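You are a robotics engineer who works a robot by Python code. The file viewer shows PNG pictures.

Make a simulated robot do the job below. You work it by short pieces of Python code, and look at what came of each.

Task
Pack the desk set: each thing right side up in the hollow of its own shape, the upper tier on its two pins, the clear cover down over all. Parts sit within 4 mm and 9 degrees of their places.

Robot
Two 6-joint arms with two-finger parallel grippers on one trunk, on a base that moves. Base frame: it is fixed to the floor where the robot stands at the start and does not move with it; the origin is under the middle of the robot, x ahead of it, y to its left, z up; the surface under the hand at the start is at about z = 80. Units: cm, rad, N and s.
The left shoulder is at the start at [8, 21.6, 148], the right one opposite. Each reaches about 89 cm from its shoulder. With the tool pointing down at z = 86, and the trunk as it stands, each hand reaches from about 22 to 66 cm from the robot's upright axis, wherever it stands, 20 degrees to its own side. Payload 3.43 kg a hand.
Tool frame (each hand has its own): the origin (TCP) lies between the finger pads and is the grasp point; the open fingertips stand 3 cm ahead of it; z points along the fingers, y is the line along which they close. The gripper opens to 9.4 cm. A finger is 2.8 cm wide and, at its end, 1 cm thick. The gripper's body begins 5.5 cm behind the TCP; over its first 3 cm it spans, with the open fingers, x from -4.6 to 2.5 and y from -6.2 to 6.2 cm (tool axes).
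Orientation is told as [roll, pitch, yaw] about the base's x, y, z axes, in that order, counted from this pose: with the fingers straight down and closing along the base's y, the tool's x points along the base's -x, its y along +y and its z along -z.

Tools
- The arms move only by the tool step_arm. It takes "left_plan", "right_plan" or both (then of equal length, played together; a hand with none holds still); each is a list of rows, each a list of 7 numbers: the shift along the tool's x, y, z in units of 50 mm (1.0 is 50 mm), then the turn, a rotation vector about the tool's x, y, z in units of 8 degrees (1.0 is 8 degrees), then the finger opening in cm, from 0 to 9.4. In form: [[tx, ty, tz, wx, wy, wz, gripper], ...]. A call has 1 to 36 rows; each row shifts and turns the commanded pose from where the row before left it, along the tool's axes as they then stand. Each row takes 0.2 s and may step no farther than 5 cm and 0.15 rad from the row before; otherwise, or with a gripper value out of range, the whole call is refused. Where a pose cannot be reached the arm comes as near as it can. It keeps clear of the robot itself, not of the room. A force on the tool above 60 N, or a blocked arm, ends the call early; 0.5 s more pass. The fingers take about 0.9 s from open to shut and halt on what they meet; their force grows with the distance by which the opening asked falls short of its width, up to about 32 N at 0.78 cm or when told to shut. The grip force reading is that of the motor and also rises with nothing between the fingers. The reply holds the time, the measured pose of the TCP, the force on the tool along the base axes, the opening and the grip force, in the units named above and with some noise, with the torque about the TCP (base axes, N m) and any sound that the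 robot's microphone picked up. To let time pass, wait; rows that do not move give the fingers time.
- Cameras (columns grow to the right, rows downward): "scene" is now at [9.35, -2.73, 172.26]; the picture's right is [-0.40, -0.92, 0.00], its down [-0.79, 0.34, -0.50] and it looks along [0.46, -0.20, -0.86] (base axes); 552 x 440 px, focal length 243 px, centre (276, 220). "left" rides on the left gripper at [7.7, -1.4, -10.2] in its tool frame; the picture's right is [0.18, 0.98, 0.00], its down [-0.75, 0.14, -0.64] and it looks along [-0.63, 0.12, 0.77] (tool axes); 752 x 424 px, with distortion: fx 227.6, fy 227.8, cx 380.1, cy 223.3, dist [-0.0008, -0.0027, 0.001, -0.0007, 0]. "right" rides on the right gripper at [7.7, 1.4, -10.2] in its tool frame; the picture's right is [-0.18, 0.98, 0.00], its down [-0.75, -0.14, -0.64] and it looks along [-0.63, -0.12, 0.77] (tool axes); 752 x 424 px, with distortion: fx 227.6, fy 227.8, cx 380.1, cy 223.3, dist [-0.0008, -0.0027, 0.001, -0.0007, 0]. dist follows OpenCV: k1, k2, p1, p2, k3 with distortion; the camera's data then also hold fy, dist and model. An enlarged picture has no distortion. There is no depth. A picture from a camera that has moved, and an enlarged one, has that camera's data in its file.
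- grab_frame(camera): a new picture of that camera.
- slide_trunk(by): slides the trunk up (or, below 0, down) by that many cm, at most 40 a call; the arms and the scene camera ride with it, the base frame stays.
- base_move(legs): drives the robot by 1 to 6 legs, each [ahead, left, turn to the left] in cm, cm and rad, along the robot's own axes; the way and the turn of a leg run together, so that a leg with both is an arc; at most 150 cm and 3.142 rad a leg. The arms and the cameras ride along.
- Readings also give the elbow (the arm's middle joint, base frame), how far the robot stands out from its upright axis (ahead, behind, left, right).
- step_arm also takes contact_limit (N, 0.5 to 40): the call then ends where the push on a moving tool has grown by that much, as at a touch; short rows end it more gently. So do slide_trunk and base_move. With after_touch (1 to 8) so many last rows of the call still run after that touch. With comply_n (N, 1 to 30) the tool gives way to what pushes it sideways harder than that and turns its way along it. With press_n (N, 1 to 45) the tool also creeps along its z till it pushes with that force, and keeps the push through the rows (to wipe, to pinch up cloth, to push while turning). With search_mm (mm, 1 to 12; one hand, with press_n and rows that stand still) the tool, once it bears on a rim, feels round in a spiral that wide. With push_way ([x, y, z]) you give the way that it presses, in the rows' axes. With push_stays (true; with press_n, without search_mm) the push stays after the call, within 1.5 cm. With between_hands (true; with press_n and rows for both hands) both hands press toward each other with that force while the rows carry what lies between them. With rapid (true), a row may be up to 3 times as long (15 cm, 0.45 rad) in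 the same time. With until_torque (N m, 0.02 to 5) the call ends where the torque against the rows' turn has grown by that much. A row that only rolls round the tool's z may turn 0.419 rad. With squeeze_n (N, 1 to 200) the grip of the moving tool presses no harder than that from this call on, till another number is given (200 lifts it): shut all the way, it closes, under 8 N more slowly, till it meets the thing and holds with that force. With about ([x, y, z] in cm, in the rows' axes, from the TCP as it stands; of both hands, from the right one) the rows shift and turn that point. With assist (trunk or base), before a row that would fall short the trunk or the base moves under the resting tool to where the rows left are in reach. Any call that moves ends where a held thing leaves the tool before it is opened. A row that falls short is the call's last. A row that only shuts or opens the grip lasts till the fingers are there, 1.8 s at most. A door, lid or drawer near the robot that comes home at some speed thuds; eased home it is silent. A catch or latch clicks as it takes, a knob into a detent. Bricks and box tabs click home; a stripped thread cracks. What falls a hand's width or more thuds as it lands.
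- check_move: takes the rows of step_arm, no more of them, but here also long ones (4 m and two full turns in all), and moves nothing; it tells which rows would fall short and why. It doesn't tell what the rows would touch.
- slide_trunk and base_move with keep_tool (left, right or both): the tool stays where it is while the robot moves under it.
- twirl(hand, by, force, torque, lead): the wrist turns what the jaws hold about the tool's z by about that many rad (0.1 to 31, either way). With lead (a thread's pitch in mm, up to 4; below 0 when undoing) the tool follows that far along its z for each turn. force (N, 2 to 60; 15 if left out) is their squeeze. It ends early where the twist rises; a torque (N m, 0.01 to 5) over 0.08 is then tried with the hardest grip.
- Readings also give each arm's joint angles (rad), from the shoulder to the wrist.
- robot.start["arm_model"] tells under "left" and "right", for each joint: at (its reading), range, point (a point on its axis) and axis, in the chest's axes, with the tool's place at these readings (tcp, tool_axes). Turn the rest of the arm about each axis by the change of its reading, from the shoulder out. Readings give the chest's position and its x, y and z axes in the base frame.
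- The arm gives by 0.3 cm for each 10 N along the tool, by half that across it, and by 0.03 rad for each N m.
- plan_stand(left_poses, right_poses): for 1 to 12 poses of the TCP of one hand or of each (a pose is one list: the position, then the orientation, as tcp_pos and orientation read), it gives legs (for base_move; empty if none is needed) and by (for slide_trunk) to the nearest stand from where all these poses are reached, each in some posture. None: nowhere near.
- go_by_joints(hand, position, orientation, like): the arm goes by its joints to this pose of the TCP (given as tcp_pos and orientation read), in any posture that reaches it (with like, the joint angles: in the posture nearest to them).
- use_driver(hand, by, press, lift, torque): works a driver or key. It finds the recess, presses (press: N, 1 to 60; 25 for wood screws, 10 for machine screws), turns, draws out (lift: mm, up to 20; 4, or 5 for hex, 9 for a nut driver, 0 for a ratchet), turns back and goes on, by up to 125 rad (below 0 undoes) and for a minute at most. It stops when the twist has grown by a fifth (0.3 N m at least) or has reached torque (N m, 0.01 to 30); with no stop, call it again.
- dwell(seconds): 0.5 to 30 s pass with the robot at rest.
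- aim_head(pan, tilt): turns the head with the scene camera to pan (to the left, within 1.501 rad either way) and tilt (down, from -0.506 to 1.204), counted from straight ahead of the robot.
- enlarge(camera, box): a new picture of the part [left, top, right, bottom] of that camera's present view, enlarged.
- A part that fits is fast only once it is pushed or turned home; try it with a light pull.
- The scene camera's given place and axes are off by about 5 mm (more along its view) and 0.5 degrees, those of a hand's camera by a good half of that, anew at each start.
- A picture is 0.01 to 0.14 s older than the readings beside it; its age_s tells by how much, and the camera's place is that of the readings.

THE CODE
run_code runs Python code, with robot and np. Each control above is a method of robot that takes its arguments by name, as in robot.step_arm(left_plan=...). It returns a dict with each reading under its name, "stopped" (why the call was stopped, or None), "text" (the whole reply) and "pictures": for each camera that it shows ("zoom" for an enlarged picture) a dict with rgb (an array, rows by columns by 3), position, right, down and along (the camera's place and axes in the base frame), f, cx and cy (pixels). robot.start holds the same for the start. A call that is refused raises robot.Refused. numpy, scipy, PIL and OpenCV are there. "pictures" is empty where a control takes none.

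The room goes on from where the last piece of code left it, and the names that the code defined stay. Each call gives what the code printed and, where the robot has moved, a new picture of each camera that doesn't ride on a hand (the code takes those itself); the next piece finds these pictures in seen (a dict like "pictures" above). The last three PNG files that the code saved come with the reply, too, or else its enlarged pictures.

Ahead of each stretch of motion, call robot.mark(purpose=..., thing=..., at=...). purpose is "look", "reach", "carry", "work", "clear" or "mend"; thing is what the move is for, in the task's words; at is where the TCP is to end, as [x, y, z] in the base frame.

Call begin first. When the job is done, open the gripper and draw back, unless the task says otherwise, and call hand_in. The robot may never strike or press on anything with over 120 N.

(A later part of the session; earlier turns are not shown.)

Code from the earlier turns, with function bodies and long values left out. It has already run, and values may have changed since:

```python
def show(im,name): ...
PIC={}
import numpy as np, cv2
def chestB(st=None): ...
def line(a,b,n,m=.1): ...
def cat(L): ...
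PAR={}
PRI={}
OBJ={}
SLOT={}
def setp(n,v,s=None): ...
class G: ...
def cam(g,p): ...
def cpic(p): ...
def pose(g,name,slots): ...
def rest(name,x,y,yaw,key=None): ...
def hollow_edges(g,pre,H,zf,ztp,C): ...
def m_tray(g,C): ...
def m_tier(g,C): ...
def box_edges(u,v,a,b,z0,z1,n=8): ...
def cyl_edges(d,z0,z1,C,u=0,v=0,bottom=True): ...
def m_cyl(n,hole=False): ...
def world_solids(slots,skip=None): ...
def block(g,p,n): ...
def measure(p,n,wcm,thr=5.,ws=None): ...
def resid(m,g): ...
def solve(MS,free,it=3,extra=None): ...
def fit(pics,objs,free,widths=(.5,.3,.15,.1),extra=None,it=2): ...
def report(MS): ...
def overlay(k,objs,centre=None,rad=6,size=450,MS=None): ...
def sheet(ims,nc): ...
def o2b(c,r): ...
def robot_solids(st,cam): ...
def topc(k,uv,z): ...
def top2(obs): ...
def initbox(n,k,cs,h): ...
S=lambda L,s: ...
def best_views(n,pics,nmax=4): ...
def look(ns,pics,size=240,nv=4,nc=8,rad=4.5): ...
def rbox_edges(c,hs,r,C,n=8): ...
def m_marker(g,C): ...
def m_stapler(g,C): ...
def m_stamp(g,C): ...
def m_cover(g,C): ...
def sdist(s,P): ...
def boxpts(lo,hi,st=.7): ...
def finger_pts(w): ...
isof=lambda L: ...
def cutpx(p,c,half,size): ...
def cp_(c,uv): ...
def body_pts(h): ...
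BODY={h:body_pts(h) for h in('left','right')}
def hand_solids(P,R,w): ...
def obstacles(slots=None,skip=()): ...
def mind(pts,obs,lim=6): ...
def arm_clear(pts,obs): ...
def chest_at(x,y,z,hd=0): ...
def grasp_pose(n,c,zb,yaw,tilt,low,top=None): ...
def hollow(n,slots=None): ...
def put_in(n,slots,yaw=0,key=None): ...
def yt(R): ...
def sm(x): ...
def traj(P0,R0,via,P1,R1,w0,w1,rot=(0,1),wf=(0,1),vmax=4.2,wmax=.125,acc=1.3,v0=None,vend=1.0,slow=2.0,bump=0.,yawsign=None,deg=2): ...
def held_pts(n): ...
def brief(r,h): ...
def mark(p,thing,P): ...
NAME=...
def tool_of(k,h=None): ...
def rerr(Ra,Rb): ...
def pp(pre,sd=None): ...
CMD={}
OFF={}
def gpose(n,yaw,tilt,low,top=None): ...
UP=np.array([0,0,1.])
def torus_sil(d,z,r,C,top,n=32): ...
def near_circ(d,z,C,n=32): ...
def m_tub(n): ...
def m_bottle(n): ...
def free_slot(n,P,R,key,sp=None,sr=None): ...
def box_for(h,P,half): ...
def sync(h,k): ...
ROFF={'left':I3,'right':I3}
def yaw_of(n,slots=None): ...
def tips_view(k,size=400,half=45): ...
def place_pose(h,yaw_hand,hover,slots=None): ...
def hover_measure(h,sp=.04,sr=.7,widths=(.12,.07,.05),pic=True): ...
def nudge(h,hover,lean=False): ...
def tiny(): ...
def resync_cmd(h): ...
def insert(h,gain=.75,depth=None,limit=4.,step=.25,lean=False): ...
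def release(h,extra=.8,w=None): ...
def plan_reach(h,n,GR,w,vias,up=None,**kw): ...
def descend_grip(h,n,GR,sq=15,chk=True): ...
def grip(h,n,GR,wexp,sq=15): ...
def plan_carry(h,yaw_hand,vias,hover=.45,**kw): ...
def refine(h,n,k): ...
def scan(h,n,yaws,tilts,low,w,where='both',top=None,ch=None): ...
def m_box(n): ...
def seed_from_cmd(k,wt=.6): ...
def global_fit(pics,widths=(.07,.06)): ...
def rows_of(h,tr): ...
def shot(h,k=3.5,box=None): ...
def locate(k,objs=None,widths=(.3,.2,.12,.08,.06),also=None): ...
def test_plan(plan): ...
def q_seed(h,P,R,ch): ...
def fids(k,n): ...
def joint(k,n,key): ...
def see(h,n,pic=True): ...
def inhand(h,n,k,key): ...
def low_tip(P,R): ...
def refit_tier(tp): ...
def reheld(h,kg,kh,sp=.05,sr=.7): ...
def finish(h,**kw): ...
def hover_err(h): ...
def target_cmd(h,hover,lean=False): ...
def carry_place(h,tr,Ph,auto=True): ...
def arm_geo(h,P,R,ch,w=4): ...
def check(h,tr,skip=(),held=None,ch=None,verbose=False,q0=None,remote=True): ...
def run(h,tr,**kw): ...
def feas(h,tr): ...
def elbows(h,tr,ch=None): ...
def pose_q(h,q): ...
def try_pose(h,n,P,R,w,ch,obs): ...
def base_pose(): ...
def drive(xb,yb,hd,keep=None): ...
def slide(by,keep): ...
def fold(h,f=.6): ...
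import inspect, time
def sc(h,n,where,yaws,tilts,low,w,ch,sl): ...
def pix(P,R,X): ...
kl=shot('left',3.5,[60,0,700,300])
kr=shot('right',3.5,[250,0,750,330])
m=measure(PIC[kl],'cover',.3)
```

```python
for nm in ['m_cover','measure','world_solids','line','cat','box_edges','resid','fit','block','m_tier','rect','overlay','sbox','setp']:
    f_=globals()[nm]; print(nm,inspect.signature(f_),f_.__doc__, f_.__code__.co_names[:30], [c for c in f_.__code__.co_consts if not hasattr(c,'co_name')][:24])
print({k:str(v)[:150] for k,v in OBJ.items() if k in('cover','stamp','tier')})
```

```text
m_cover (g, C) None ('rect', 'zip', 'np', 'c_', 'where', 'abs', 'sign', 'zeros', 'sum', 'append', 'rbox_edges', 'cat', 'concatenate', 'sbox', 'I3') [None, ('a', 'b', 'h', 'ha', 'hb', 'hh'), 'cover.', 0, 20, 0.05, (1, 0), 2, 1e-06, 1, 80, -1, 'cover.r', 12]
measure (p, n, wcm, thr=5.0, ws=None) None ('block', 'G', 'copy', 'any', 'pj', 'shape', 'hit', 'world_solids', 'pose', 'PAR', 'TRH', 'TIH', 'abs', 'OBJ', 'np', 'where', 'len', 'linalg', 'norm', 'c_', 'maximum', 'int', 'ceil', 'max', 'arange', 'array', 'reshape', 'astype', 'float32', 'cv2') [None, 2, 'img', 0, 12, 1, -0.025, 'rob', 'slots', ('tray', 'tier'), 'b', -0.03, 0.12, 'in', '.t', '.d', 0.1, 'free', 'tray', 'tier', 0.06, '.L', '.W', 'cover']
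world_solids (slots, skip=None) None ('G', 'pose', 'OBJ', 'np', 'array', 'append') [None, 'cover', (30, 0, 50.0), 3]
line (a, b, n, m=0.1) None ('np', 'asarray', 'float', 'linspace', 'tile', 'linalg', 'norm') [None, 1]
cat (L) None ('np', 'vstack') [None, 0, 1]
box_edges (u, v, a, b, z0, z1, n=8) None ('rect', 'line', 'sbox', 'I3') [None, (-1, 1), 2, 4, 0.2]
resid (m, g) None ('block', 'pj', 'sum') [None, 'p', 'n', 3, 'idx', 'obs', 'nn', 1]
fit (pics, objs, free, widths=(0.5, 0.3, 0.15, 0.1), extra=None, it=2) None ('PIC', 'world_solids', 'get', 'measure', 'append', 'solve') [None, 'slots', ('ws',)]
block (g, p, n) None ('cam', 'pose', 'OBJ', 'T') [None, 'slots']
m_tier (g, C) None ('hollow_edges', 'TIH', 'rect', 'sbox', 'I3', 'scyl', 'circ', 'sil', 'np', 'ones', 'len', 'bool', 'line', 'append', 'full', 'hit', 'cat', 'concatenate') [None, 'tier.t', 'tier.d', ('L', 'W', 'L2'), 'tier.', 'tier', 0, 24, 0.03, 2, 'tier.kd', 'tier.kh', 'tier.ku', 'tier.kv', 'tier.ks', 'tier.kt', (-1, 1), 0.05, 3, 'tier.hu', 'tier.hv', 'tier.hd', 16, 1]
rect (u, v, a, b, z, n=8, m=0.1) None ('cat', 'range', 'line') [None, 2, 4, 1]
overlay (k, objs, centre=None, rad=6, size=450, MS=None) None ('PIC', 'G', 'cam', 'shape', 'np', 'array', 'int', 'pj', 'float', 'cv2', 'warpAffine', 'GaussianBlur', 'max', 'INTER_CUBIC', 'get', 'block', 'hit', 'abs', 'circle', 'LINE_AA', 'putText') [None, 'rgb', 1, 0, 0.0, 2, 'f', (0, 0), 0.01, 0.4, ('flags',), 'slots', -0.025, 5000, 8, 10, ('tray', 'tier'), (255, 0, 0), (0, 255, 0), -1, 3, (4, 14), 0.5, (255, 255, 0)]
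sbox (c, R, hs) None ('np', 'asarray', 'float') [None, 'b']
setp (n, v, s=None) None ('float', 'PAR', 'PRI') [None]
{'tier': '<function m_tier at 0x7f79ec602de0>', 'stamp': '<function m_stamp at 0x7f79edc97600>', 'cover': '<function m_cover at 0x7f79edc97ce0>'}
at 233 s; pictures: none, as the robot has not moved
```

```python
o=m_cover(G(),np.array([0,-50,40.])); print(type(o),len(o),[getattr(x,'shape',type(x)) for x in o]); print(o[-1] if not hasattr(o[-1],'shape') else '')
o=line([0,0,0],[1,0,0],3); print(o)
ks=shot('scene',6,[235,130,345,220]); 
def crop_at(k,X,rad,size=520):
    return overlay(k,[],np.array(X,float),rad=rad,size=size)
Pc,Rc_=pose(G(),'cover',SLOT); a_,b_,h_=PAR['cover.a'],PAR['cover.b'],PAR['cover.h']
show(overlay(ks,['cover'],None,size=1300),'a.png')
im=[crop_at('l76',Pc+Rc_@[-a_/2,b_/2,0],2),crop_at('l76',Pc+Rc_@[-a_/2,b_/2,h_],2),crop_at('r80',Pc+Rc_@[a_/2,b_/2,h_],2)]
show(np.hstack(im),'b.png')
```

```text
<class 'tuple'> 4 [(276, 3), (276, 3), (276,), <class 'list'>]
[('b', array([0.       , 0.       , 5.3471583]), array([[1., 0., 0.],
       [0., 1., 0.],
       [0., 0., 1.]]), array([15.26978132, 10.72161908,  5.3471583 ])), ('b', array([ 0.        ,  0.        , 11.96278567]), array([[1., 0., 0.],
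       [0., 1., 0.],
       [0., 0., 1.]]), array([3.89893218, 0.71585098, 1.20393846]))]
(array([[0.1, 0. , 0. ],
       [0.5, 0. , 0. ],
       [0.9, 0. , 0. ]]), array([[1., 0., 0.],
       [1., 0., 0.],
       [1., 0., 0.]]))
at 233 s; pictures: a.png, b.png
```

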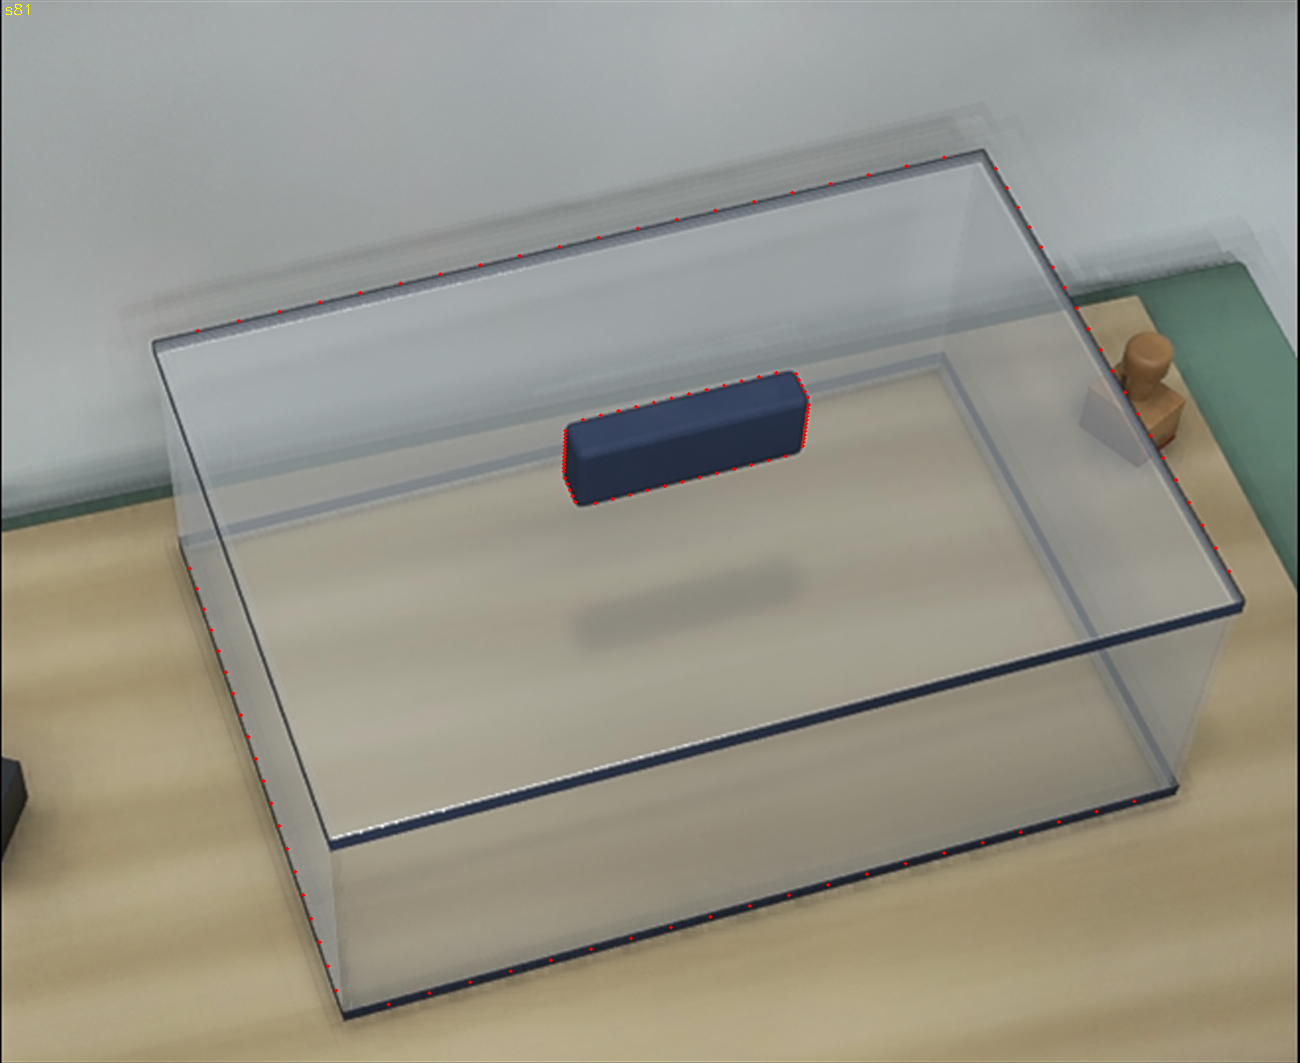

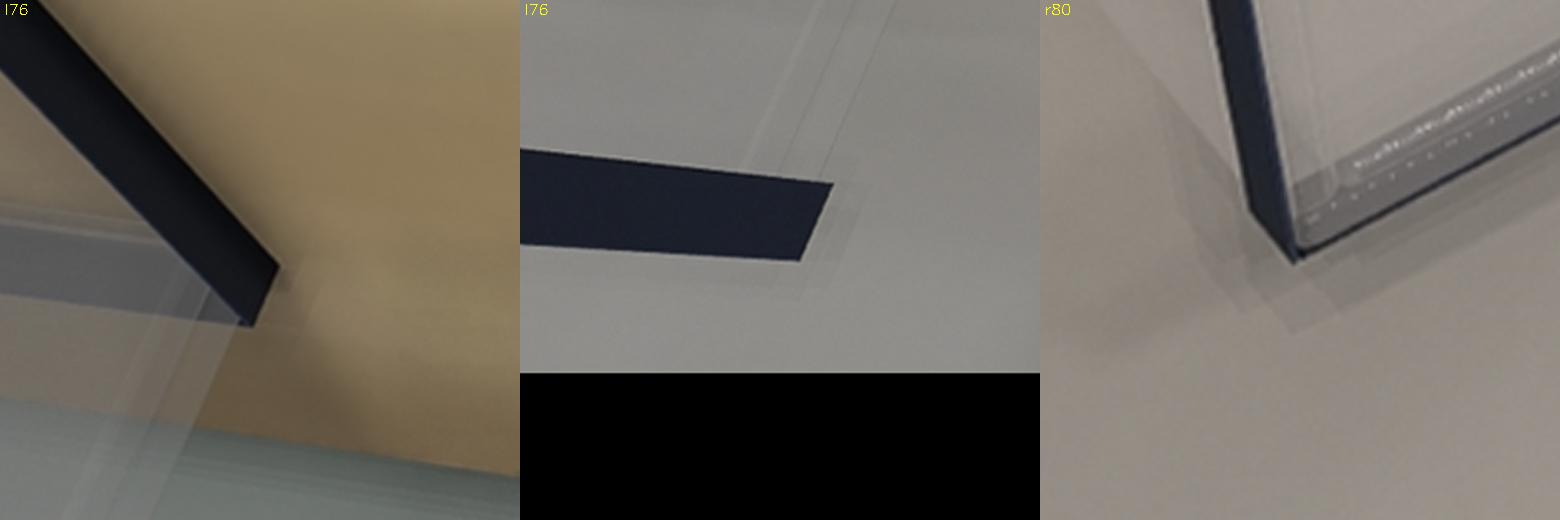

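```python
g=G()
try: g['cover.a']; gv=lambda g,k:g[k]; print('subscript')
except Exception: gv=lambda g,k:g(k); print('call')
m_cover1=m_cover if 'm_cover1' not in globals() else m_cover1
for k_,v,s in (('e',.06,.03),('z0',0.,.03),('z1',.55,.15),('t2',.55,.15)): 
    if 'cover.'+k_ not in PAR: setp('cover.'+k_,v,s)
THROUGH=[True]
def m_cover2(g,C):
    a,b,h,e,z0,z1,t2=[gv(g,'cover.'+k) for k in('a','b','h','e','z0','z1','t2')]
    p1,d1,v1,sol=m_cover1(g,C); sel=np.arange(len(p1))>=160
    L=[];V=[]
    for nr,H,Ln,N in (((1,0),a/2,b/2,18),((-1,0),a/2,b/2,18),((0,1),b/2,a/2,26),((0,-1),b/2,a/2,26)):
        nr=np.array([*nr,0.]); t=np.cross(UP,nr); cn=C@nr
        for za,zb in((z0,z1),(h-t2,h)):
            cs=np.array([(H-e,za),(H,za),(H-e,zb),(H,zb)]); d=cs-[cn,C[2]]; m=d.mean(0); ang=(m[0]*d[:,1]-m[1]*d[:,0])/(d@m)
            for i in (ang.argmin(),ang.argmax()):
                c=nr*cs[i,0]+UP*cs[i,1]; p,dd=line(c-t*Ln,c+t*Ln,N,.03); L.append((p,dd))
                V.append(np.ptp(ang)*np.linalg.norm(m)/np.linalg.norm(p-C,axis=1)>.0022)
    p,d=cat(L)
    return np.vstack([p,p1[sel]]),np.vstack([d,d1[sel]]),np.r_[np.concatenate(V),v1[sel]],(sol[1:] if THROUGH[0] else sol)
o=m_cover1(G(),np.array([0,-50,40.])); print(np.round(o[0][156:164],2))
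OBJ['cover']=m_cover2
if '_obstacles0' not in globals(): _obstacles0=obstacles
def obstacles(slots=None,skip=()):
    THROUGH[0]=False
    try: return _obstacles0(slots,skip)
    finally: THROUGH[0]=True
print([o[1][3] for o in obstacles() if o[0]=='cover'])
cand=[]
for k_ in PIC:
    if PIC[k_]['slots'].get('cover')==SLOT['cover']:
        m=measure(PIC[k_],'cover',.15)
        if m is not None and len(m['idx'])>25: cand.append(k_)
print(cand)
show(overlay(ks,['cover'],None,size=1300),'a.png')
```

```text
call
[[-15.27  -6.6    0.  ]
 [-15.27  -7.62   0.  ]
 [-15.27  -8.63   0.  ]
 [-15.27  -9.65   0.  ]
 [ -3.34  -0.7   10.72]
 [ -2.73  -0.7   10.72]
 [ -2.12  -0.7   10.72]
 [ -1.52  -0.7   10.72]]
[array([15.26978132, 10.72161908,  5.3471583 ]), array([3.89893218, 0.71585098, 1.20393846])]
['s0', 'r0', 's1', 'l1', 'r1', 'l2', 's3', 'l4', 's5', 'l6', 'r7', 's8', 'l9', 'r26', 'r27', 'r28', 'r29', 'r30', 'r31', 'r34', 'r35', 'l40', 'l58', 'l59', 'l66', 'l67', 'l68', 'l69', 'l70', 'l75', 'l76', 'l77', 'l78', 'l79', 's81']
at 233 s; pictures: a.png
```

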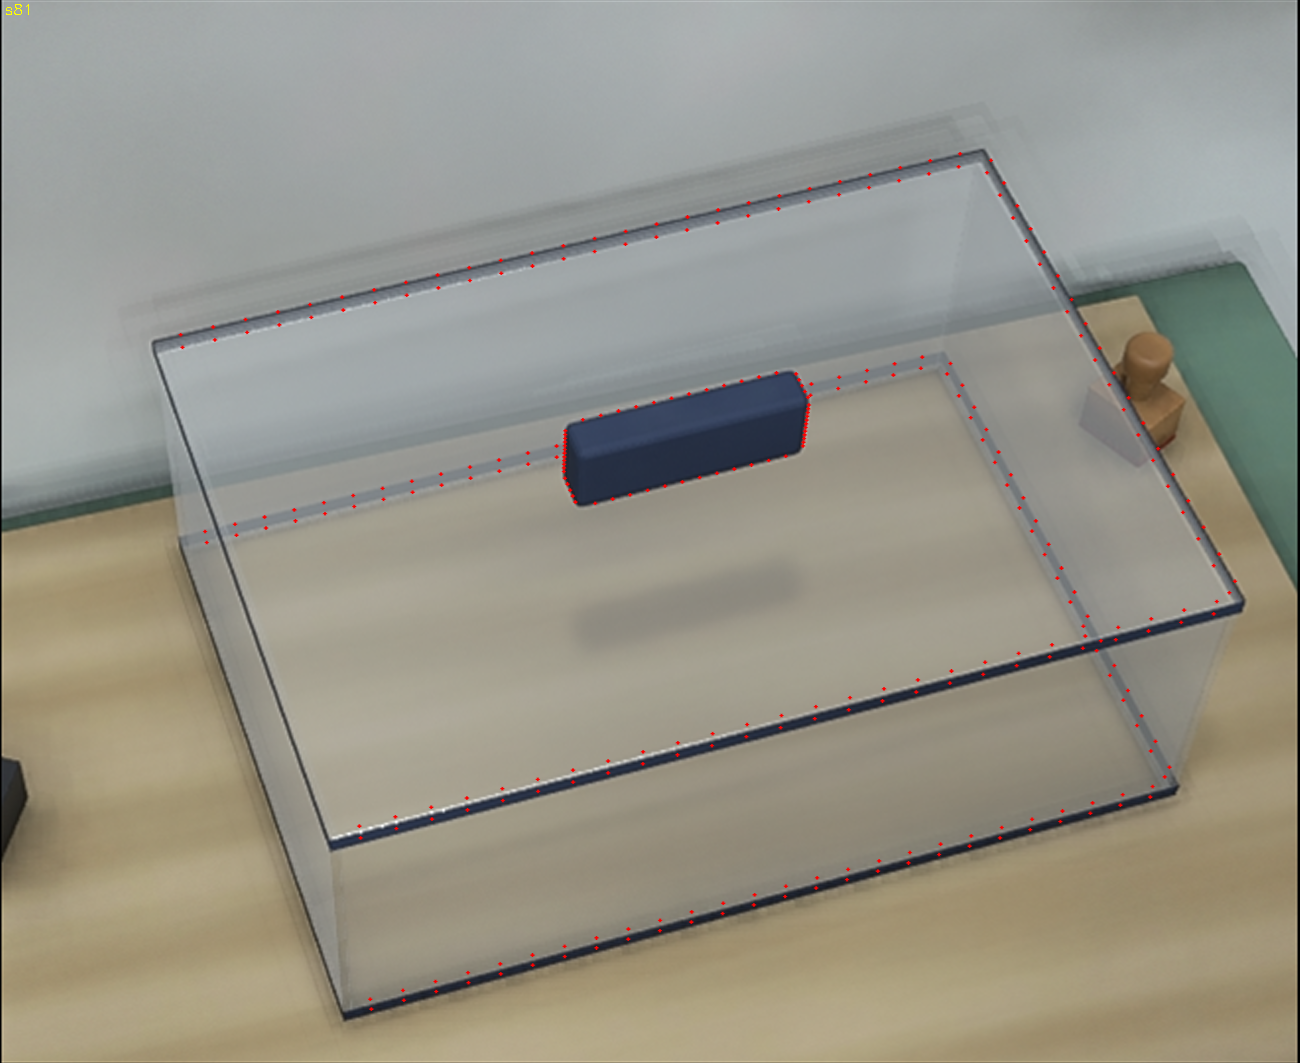

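```python
print({k:(round(float(v),2),PRI.get(k)) for k,v in PAR.items() if k.startswith('cover')})
for k_,s in (('a',.5),('b',.5),('h',.3)): setp('cover.'+k_,PAR['cover.'+k_],s)
for k_,s in (('x',.5),('y',.5),('yaw',1.)): setp('cover@0.'+k_,PAR['cover@0.'+k_],s)
use=['s0','s1','s3','s5','s8','r26','r28','r30','r34','l40','l58','l66','l75','l76','l77','l79','r80','s81']
t0=time.time()
MS,sd=fit(use,['cover'],lambda x:x.startswith('cover') or x.startswith('pic.s81.'),(.3,.22,.15,.1)); report(MS); print(time.time()-t0)
print({k:round(float(v),3) for k,v in PAR.items() if k.startswith('cover')})
show(overlay(ks,['cover'],None,size=1300),'a.png'); show(np.vstack([overlay(k_,['cover'],None,size=1500)[:600] for k_ in('l77','r30')]),'b.png')
```

```text
{'cover@0.x': (82.54, None), 'cover@0.y': (-20.34, None), 'cover@0.yaw': (-87.73, None), 'cover.a': (30.54, (30.2, 1)), 'cover.b': (21.44, (21.2, 1)), 'cover.h': (10.69, (10.6, 1)), 'cover.ha': (7.93, (8.0, 1)), 'cover.hb': (1.56, (1.8, 1)), 'cover.hh': (2.54, (2.5, 1)), 'cover.r': (0.17, (0.25, 0.05)), 'cover.e': (0.06, (0.06, 0.03)), 'cover.z0': (0.0, (0.0, 0.03)), 'cover.z1': (0.55, (0.55, 0.15)), 'cover.t2': (0.55, (0.55, 0.15))}
s0:cover 198/198 0.17; s1:cover 198/198 0.11; s3:cover 164/164 0.09; s5:cover 49/49 0.19; s8:cover 178/178 0.12; r26:cover 83/83 0.55; r28:cover 33/34 0.17; r30:cover 72/72 0.36; r34:cover 80/80 0.41; l40:cover 94/97 0.18; l58:cover 68/71 0.23; l66:cover 38/39 0.24; l75:cover 50/51 0.52; l76:cover 38/40 0.29; l77:cover 69/75 0.21; l79:cover 400/403 0.10; r80:cover 16/16 0.41; s81:cover 320/322 0.10
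19.272486686706543
{'cover@0.x': 82.466, 'cover@0.y': -20.303, 'cover@0.yaw': -87.738, 'cover.a': 30.647, 'cover.b': 21.653, 'cover.h': 10.688, 'cover.ha': 7.959, 'cover.hb': 1.539, 'cover.hh': 2.681, 'cover.r': 0.266, 'cover.e': 0.013, 'cover.z0': -0.022, 'cover.z1': 0.574, 'cover.t2': 0.597}
at 233 s; pictures: a.png, b.png
```

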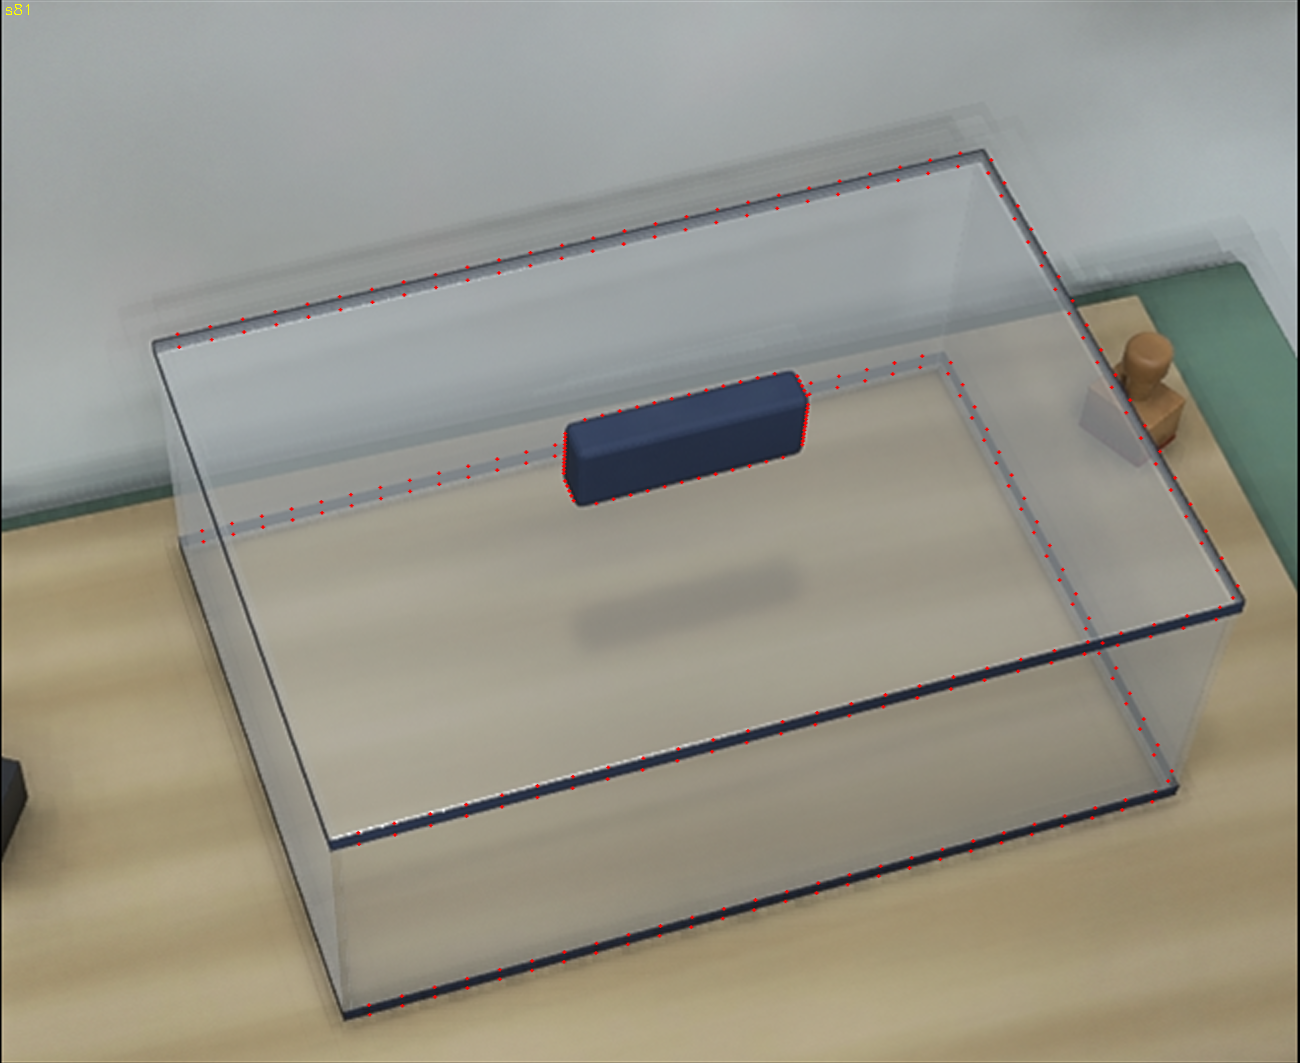

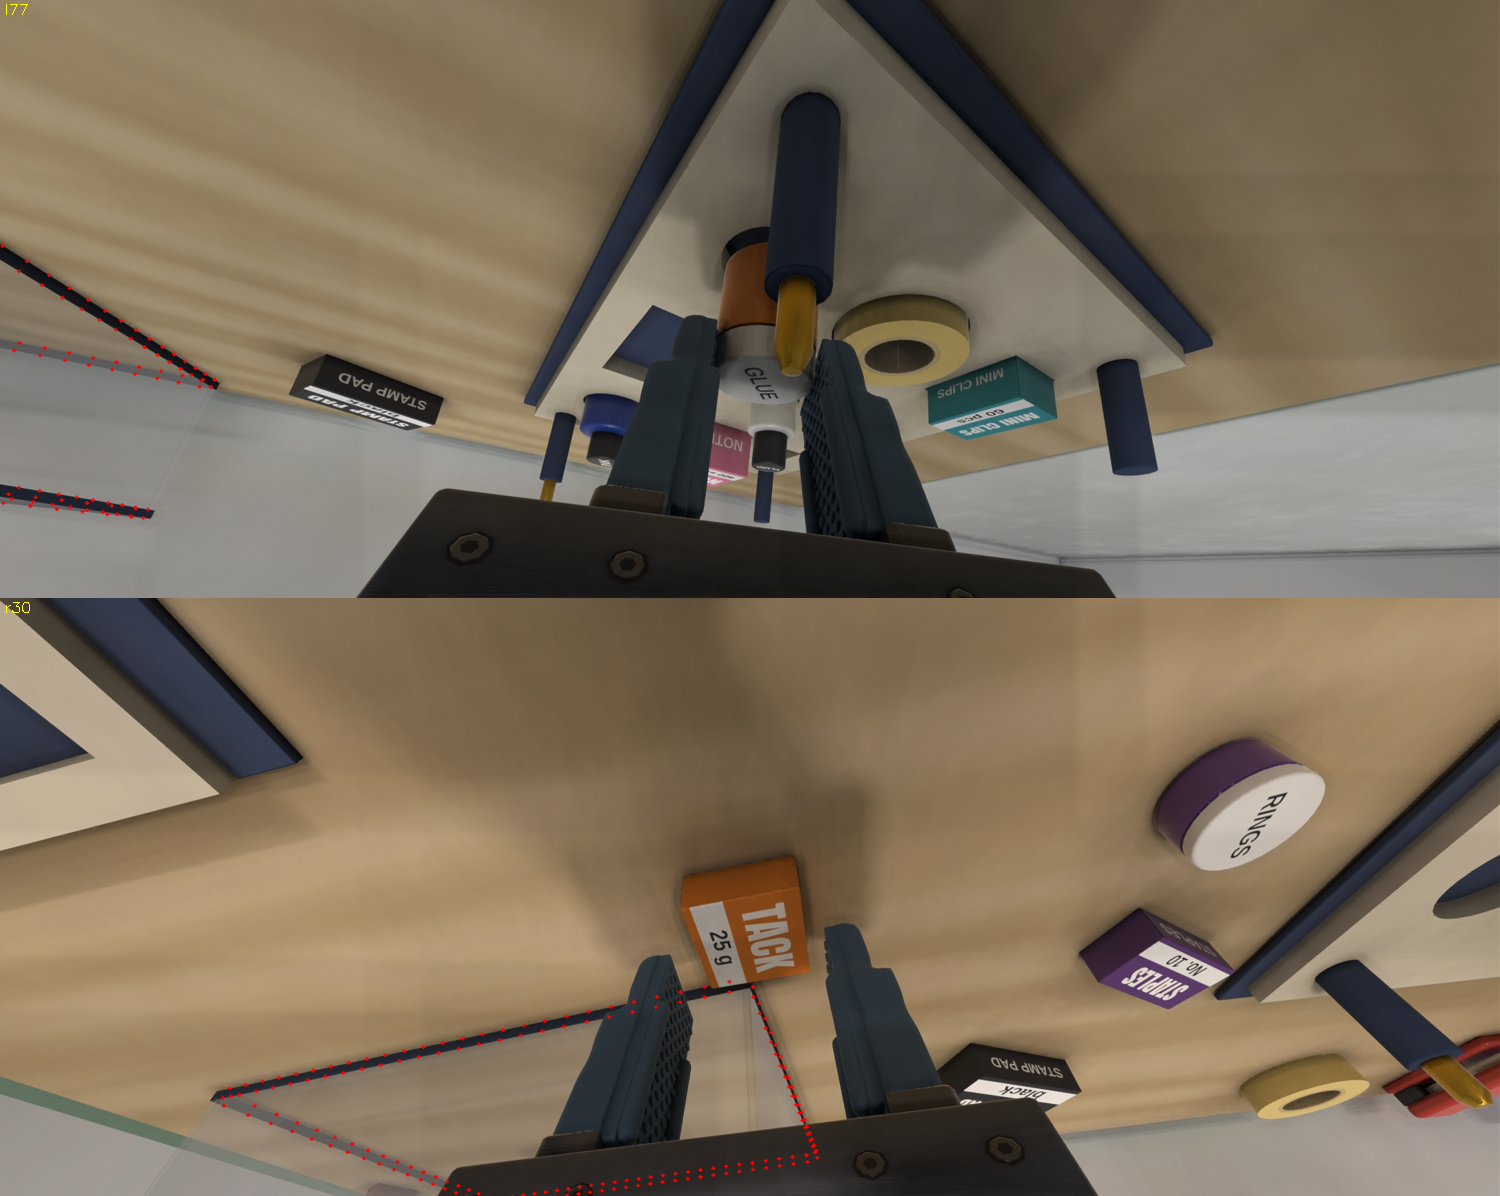

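```python
ks_=[x for x in PIC if PIC[x]['slots'].get('stamp')==SLOT['stamp']]
MS,sd=fit(ks_,['stamp'],lambda x:x.split('.')[0].split('@')[0]=='stamp' and 'tmp' not in x,(.1,.07)); report(MS[-6:])
print({k:round(float(v),3) for k,v in PAR.items() if k.startswith('stamp.') or k.startswith('stamp@0')})
c0,Rc=chestB(); hd=np.arctan2(Rc[1,0],Rc[0,0]); print(c0,np.degrees(hd))
for z in (122,124,126):
    ch=chest_at(c0[0],c0[1],z,hd); print('--- trunk',z)
    sc('right','stamp','pick',[yaw_of('stamp')],[28,32,36],1.05,2.2,ch,SLOT); sc('right','stamp','place',[-4.9],[28,32,36],1.05,2.2,ch,SLOT)
```

```text
l66:stamp 11/11 0.06; l68:stamp 4/4 0.10; l69:stamp 3/3 0.02; l79:stamp 60/67 0.19; r80:stamp 47/52 0.17; s81:stamp 56/65 0.09
{'stamp@0.x': 88.575, 'stamp@0.y': -40.739, 'stamp@0.yaw': 27.669, 'stamp.a': 2.993, 'stamp.b': 2.195, 'stamp.h1': 2.113, 'stamp.h': 4.8, 'stamp.kd': 1.775}
[ 12.48098568   4.86430843 138.97      ] 7.853654018480078
--- trunk 122
stamp pick 27.7 28 OK  ext 66.4 mg 0.62(j5) chest 1.55 q1 0.96 fing (1.75, 'cover') body (0.83, 'cover') arm (7.1, 'cover')
stamp pick 27.7 32 OK  ext 65.9 mg 0.64(j5) chest 1.57 q1 0.92 fing (1.78, 'cover') body (1.04, 'cover') arm (6.7, 'cover')
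stamp pick 27.7 36 OK  ext 65.5 mg 0.66(j5) chest 1.60 q1 0.88 fing (1.82, 'cover') body (1.24, 'cover') arm (6.4, 'cover')
stamp place -4.9 28 OK  ext 66.7 mg 0.62(j5) chest 0.13 q1 0.98 fing (0.54, 'notes') body (3.96, 'fluid') arm (9.8, 'tray')
stamp place -4.9 32 OK  ext 66.2 mg 0.63(j5) chest 0.12 q1 0.94 fing (0.49, 'notes') body (3.48, 'fluid') arm (8.6, 'tray')
stamp place -4.9 36 OK  ext 65.8 mg 0.65(j5) chest 0.11 q1 0.91 fing (0.48, 'notes') body (2.63, 'clips') arm (7.6, 'tray')
--- trunk 124
stamp pick 27.7 28 OK  ext 67.0 mg 0.59(j3) chest 1.55 q1 0.96 fing (1.75, 'cover') body (0.83, 'cover') arm (7.8, 'cover')
stamp pick 27.7 32 OK  ext 66.5 mg 0.65(j3) chest 1.57 q1 0.92 fing (1.78, 'cover') body (1.04, 'cover') arm (7.2, 'cover')
stamp pick 27.7 36 OK  ext 66.1 mg 0.70(j3) chest 1.60 q1 0.88 fing (1.82, 'cover') body (1.24, 'cover') arm (6.8, 'cover')
stamp place -4.9 28 OK  ext 67.3 mg 0.55(j3) chest 0.13 q1 0.99 fing (0.54, 'notes') body (3.96, 'fluid') arm (10.9, 'tray')
stamp place -4.9 32 OK  ext 66.8 mg 0.61(j3) chest 0.12 q1 0.95 fing (0.49, 'notes') body (3.48, 'fluid') arm (9.7, 'tray')
stamp place -4.9 36 OK  ext 66.5 mg 0.66(j3) chest 0.11 q1 0.91 fing (0.48, 'notes') body (2.63, 'clips') arm (8.7, 'tray')
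--- trunk 126
stamp pick 27.7 28 OK  ext 67.6 mg 0.48(j3) chest 1.54 q1 0.99 fing (1.75, 'cover') body (0.83, 'cover') arm (8.4, 'cover')
stamp pick 27.7 32 OK  ext 67.2 mg 0.56(j3) chest 1.57 q1 0.94 fing (1.78, 'cover') body (1.04, 'cover') arm (7.8, 'cover')
stamp pick 27.7 36 OK  ext 66.8 mg 0.61(j3) chest 1.59 q1 0.90 fing (1.82, 'cover') body (1.24, 'cover') arm (7.3, 'cover')
stamp place -4.9 28 OK  ext 67.9 mg 0.43(j3) chest 0.12 q1 1.02 fing (0.54, 'notes') body (3.96, 'fluid') arm (12.4, 'tray')
stamp place -4.9 32 OK  ext 67.5 mg 0.51(j3) chest 0.12 q1 0.97 fing (0.49, 'notes') body (3.48, 'fluid') arm (11.0, 'tray')
stamp place -4.9 36 OK  ext 67.1 mg 0.57(j3) chest 0.11 q1 0.93 fing (0.48, 'notes') body (2.63, 'clips') arm (9.9, 'tray')
at 233 s; pictures: none, as the robot has not moved
```

```python
h='right'; n='stamp'; GR=dict(yaw=yaw_of('stamp'),tilt=33,low=1.05); DZ=14.5
fold(h,.8)
tr,Pg=plan_reach(h,n,GR,2.2+1.0,[('w',79,-48,104.5)],up=4.8+DZ,rot=(0,1),vmax=4.2,wmax=.145,vend=1.5)
print(np.round([np.r_[p,yt(R),w] for p,R,w in tr],1)[[0,5,-1]])
check(h,tr); mark('reach',NAME[n],Pg); run(h,tr)
USECOVER=True; k=shot(h,3.5,[150,0,750,330]); locate(k); sync(h,k); show(overlay(k,list(SLOT),None,size=1500),'a.png')
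```

```text
[[ 67.7 -50.7 104.2 -46.7  31.    3.5]
 [ 76.2 -47.9 104.4 -18.5  31.8   3.4]
 [ 87.9 -41.1 104.5  27.7  33.    3.2]]
15 rows; ik -0.0 -@0 | mg 0.38 j5@0 | ext 3.1 -@14 | fing 4.96 wall@14 | body 5.58 wall@14 | arm 12.6 wall@14 | other 24 -@0
t=236.8 stopped=None tcp=[ 87.65 -41.46 104.61] cmd=[ 87.93 -41.11 104.46] yt=[27.46 32.83] F=[-0.2, -0.4, 0.3] w=3.23 g=0.1 chest=139.06
   ["right joints allow a turn about the tool's z of: [3.84, -1.92]"]
r82:pad 47/70 0.22; r82:stamp 18/18 0.36; r82:cover 223/225 0.21
actual [ 87.92 -41.43 104.45] [27.47 32.85] act-cmd [-0.006 -0.321 -0.008] [-0.31  0.01 -0.2 ]
at 237 s; pictures: scene, a.png
```

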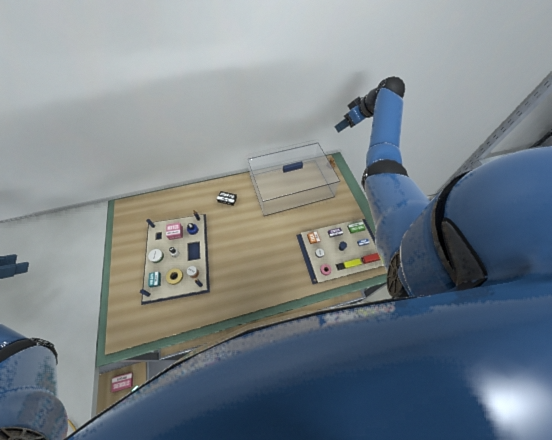

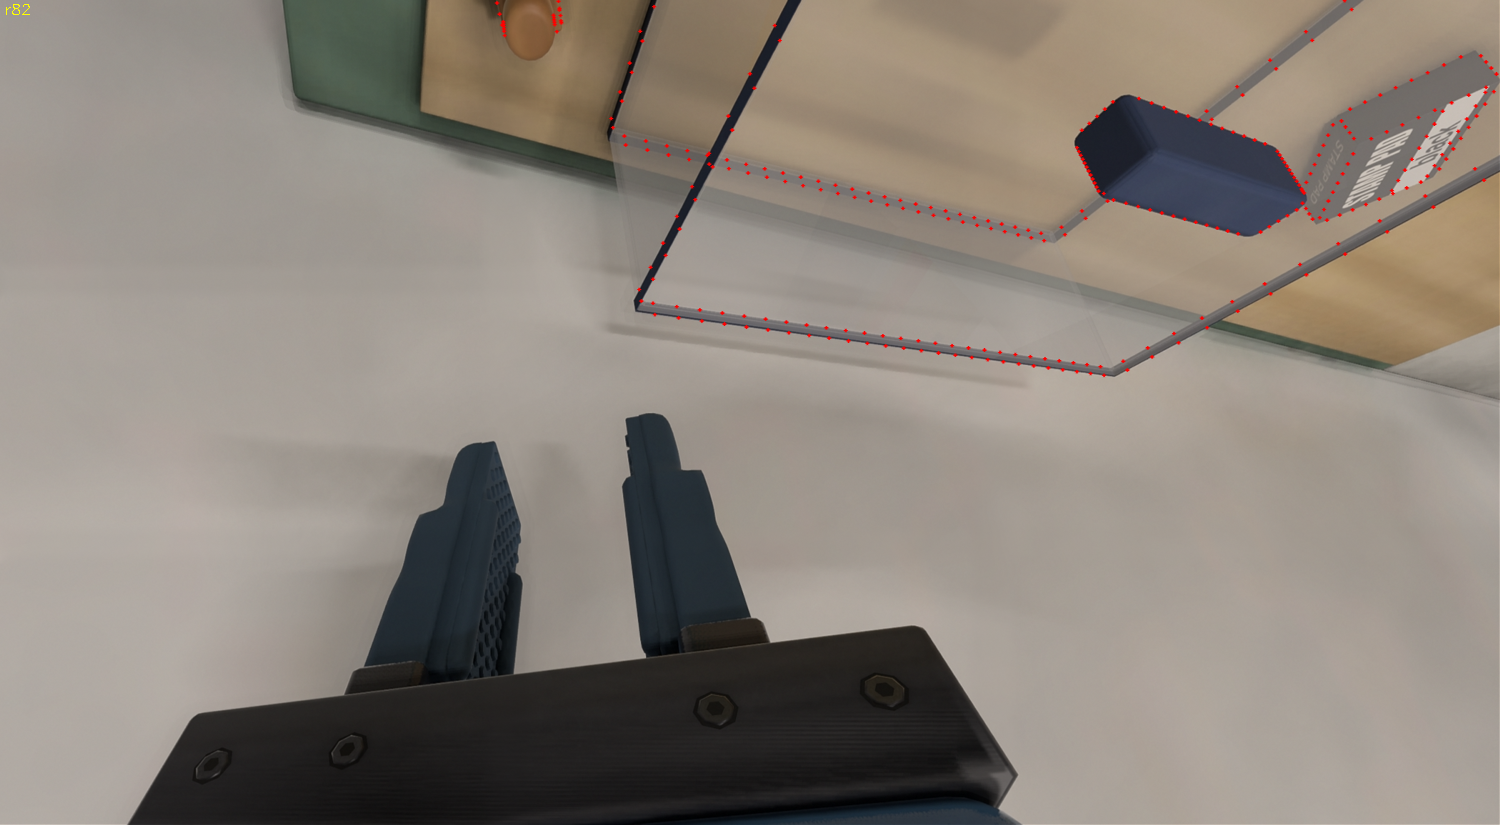

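```python
slide(-DZ,None); kk=see(h,n,True)
Pt,Rt=tool_of(kk); Pg,Rg=gpose(n,**GR); print('body to cover at grasp',mind(BODY[h]@Rg.T+Pg,[o for o in obstacles() if o[0]=='cover']))
```

```text
t=239.1 stopped=None tcp=[60.66 63.95 89.75] cmd=[60.93 63.73 89.5 ] yt=[-41.96  37.01] F=[0.0, 0.2, 0.0] w=3.74 g=0.0 chest=124.55
t=239.1 stopped=None tcp=[ 87.64 -41.51  90.13] cmd=[ 87.93 -41.11  89.96] yt=[27.35 32.83] F=[-0.7, -0.6, 0.4] w=3.23 g=0.1 chest=124.55
r83:pad 7/20 0.32; r83:cover 143/166 0.09; r83:stamp 60/63 0.48
 stamp vs before [-0.008 -0.006  0.   ] [ 0.    0.   -0.24]
actual [ 87.92 -41.48  90.03] [27.4  32.89] act-cmd [-0.006 -0.365  0.072] [-0.37 -0.07 -0.27]
body to cover at grasp (1.1, 'cover')
at 239 s; pictures: scene, a.png
```

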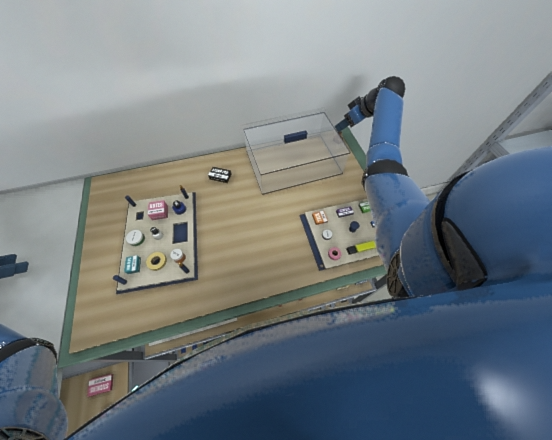

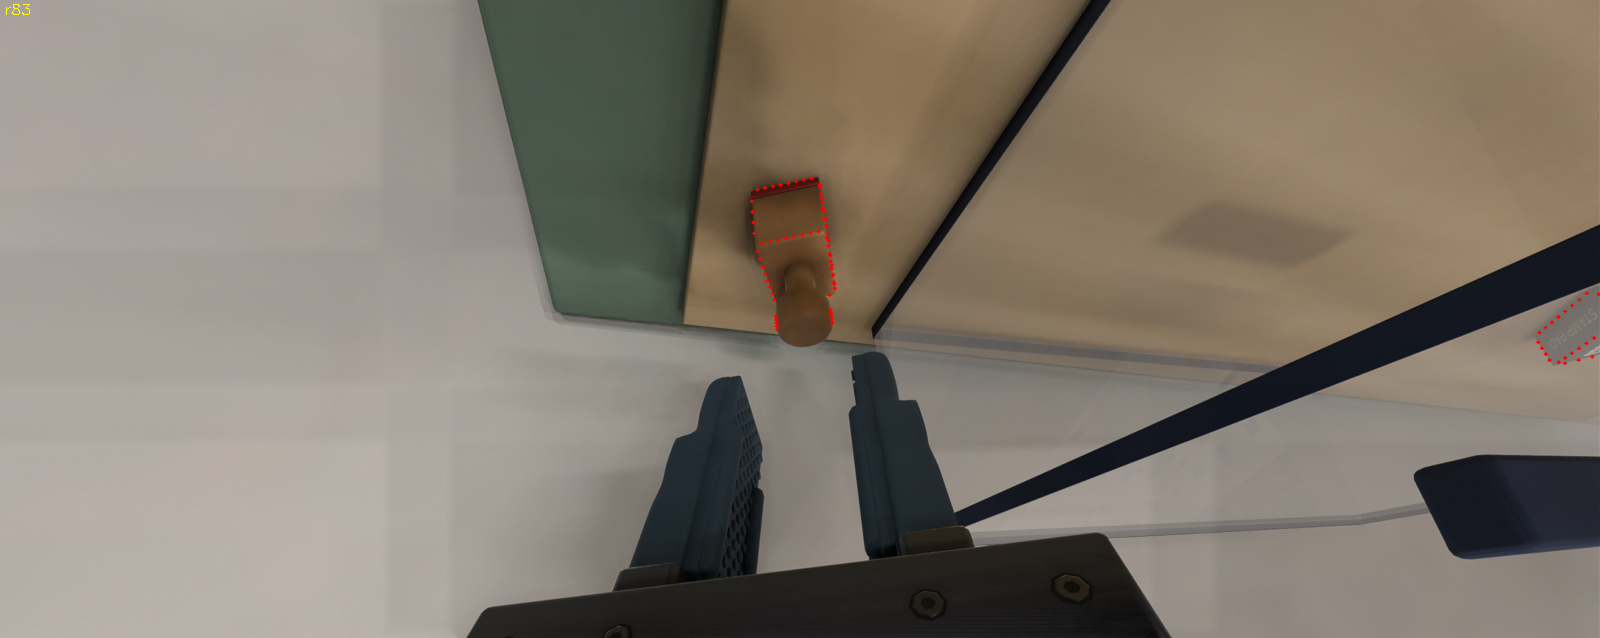

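```python
GR=dict(yaw=yaw_of('stamp'),tilt=33,low=1.08)
Pg,Rg=gpose(n,**GR); P0,R0,w0=CMD[h]; Rg2=ROFF[h].T@Rg; P1=Pg-OFF[h]
tr=[(np.r_[P0[:2]+(P1-P0)[:2]*min(1,f_*3),P0[2]+(P1[2]-P0[2])*f_],Rg2,w0) for f_ in (.2,.45,.7,.9,1)]
check(h,tr); mark('reach',NAME[n],Pg); r=run(h,tr+[tr[-1]],contact_limit=5.); k=shot(h); locate(k); sync(h,k); Pt,Rt=tool_of(k); print('tips',low_tip(Pt,Rt)-PAR['zt'],'err',(Pt-Pg)@Rt)
show(overlay(k,list(SLOT),None,size=1600),'a.png')
```

```text
5 rows; ik -0.0 -@0 | mg 0.61 j5@0 | ext 1.5 -@4 | fing 0.65 stamp@3 | body 1.17 cover@4 | arm 7.3 cover@4 | other 24 -@0
t=241.4 stopped=None tcp=[ 87.67 -41.07  85.11] cmd=[ 87.89 -40.73  85.14] yt=[27.54 33.12] F=[0.9, -0.1, 0.3] w=3.23 g=0.1 chest=124.55
   ["right joints allow a turn about the tool's z of: [4.014, -1.92]"]
r84:pad 4/7 0.16; r84:stamp 65/65 0.59; r84:cover 99/99 0.12
actual [ 87.85 -41.06  85.12] [27.42 33.15] act-cmd [-0.039 -0.33  -0.025] [-0.2  -0.14 -0.28]
tips 0.9844092102839568 err [0.06401984 0.04619271 0.07390164]
at 241 s; pictures: scene, a.png
```

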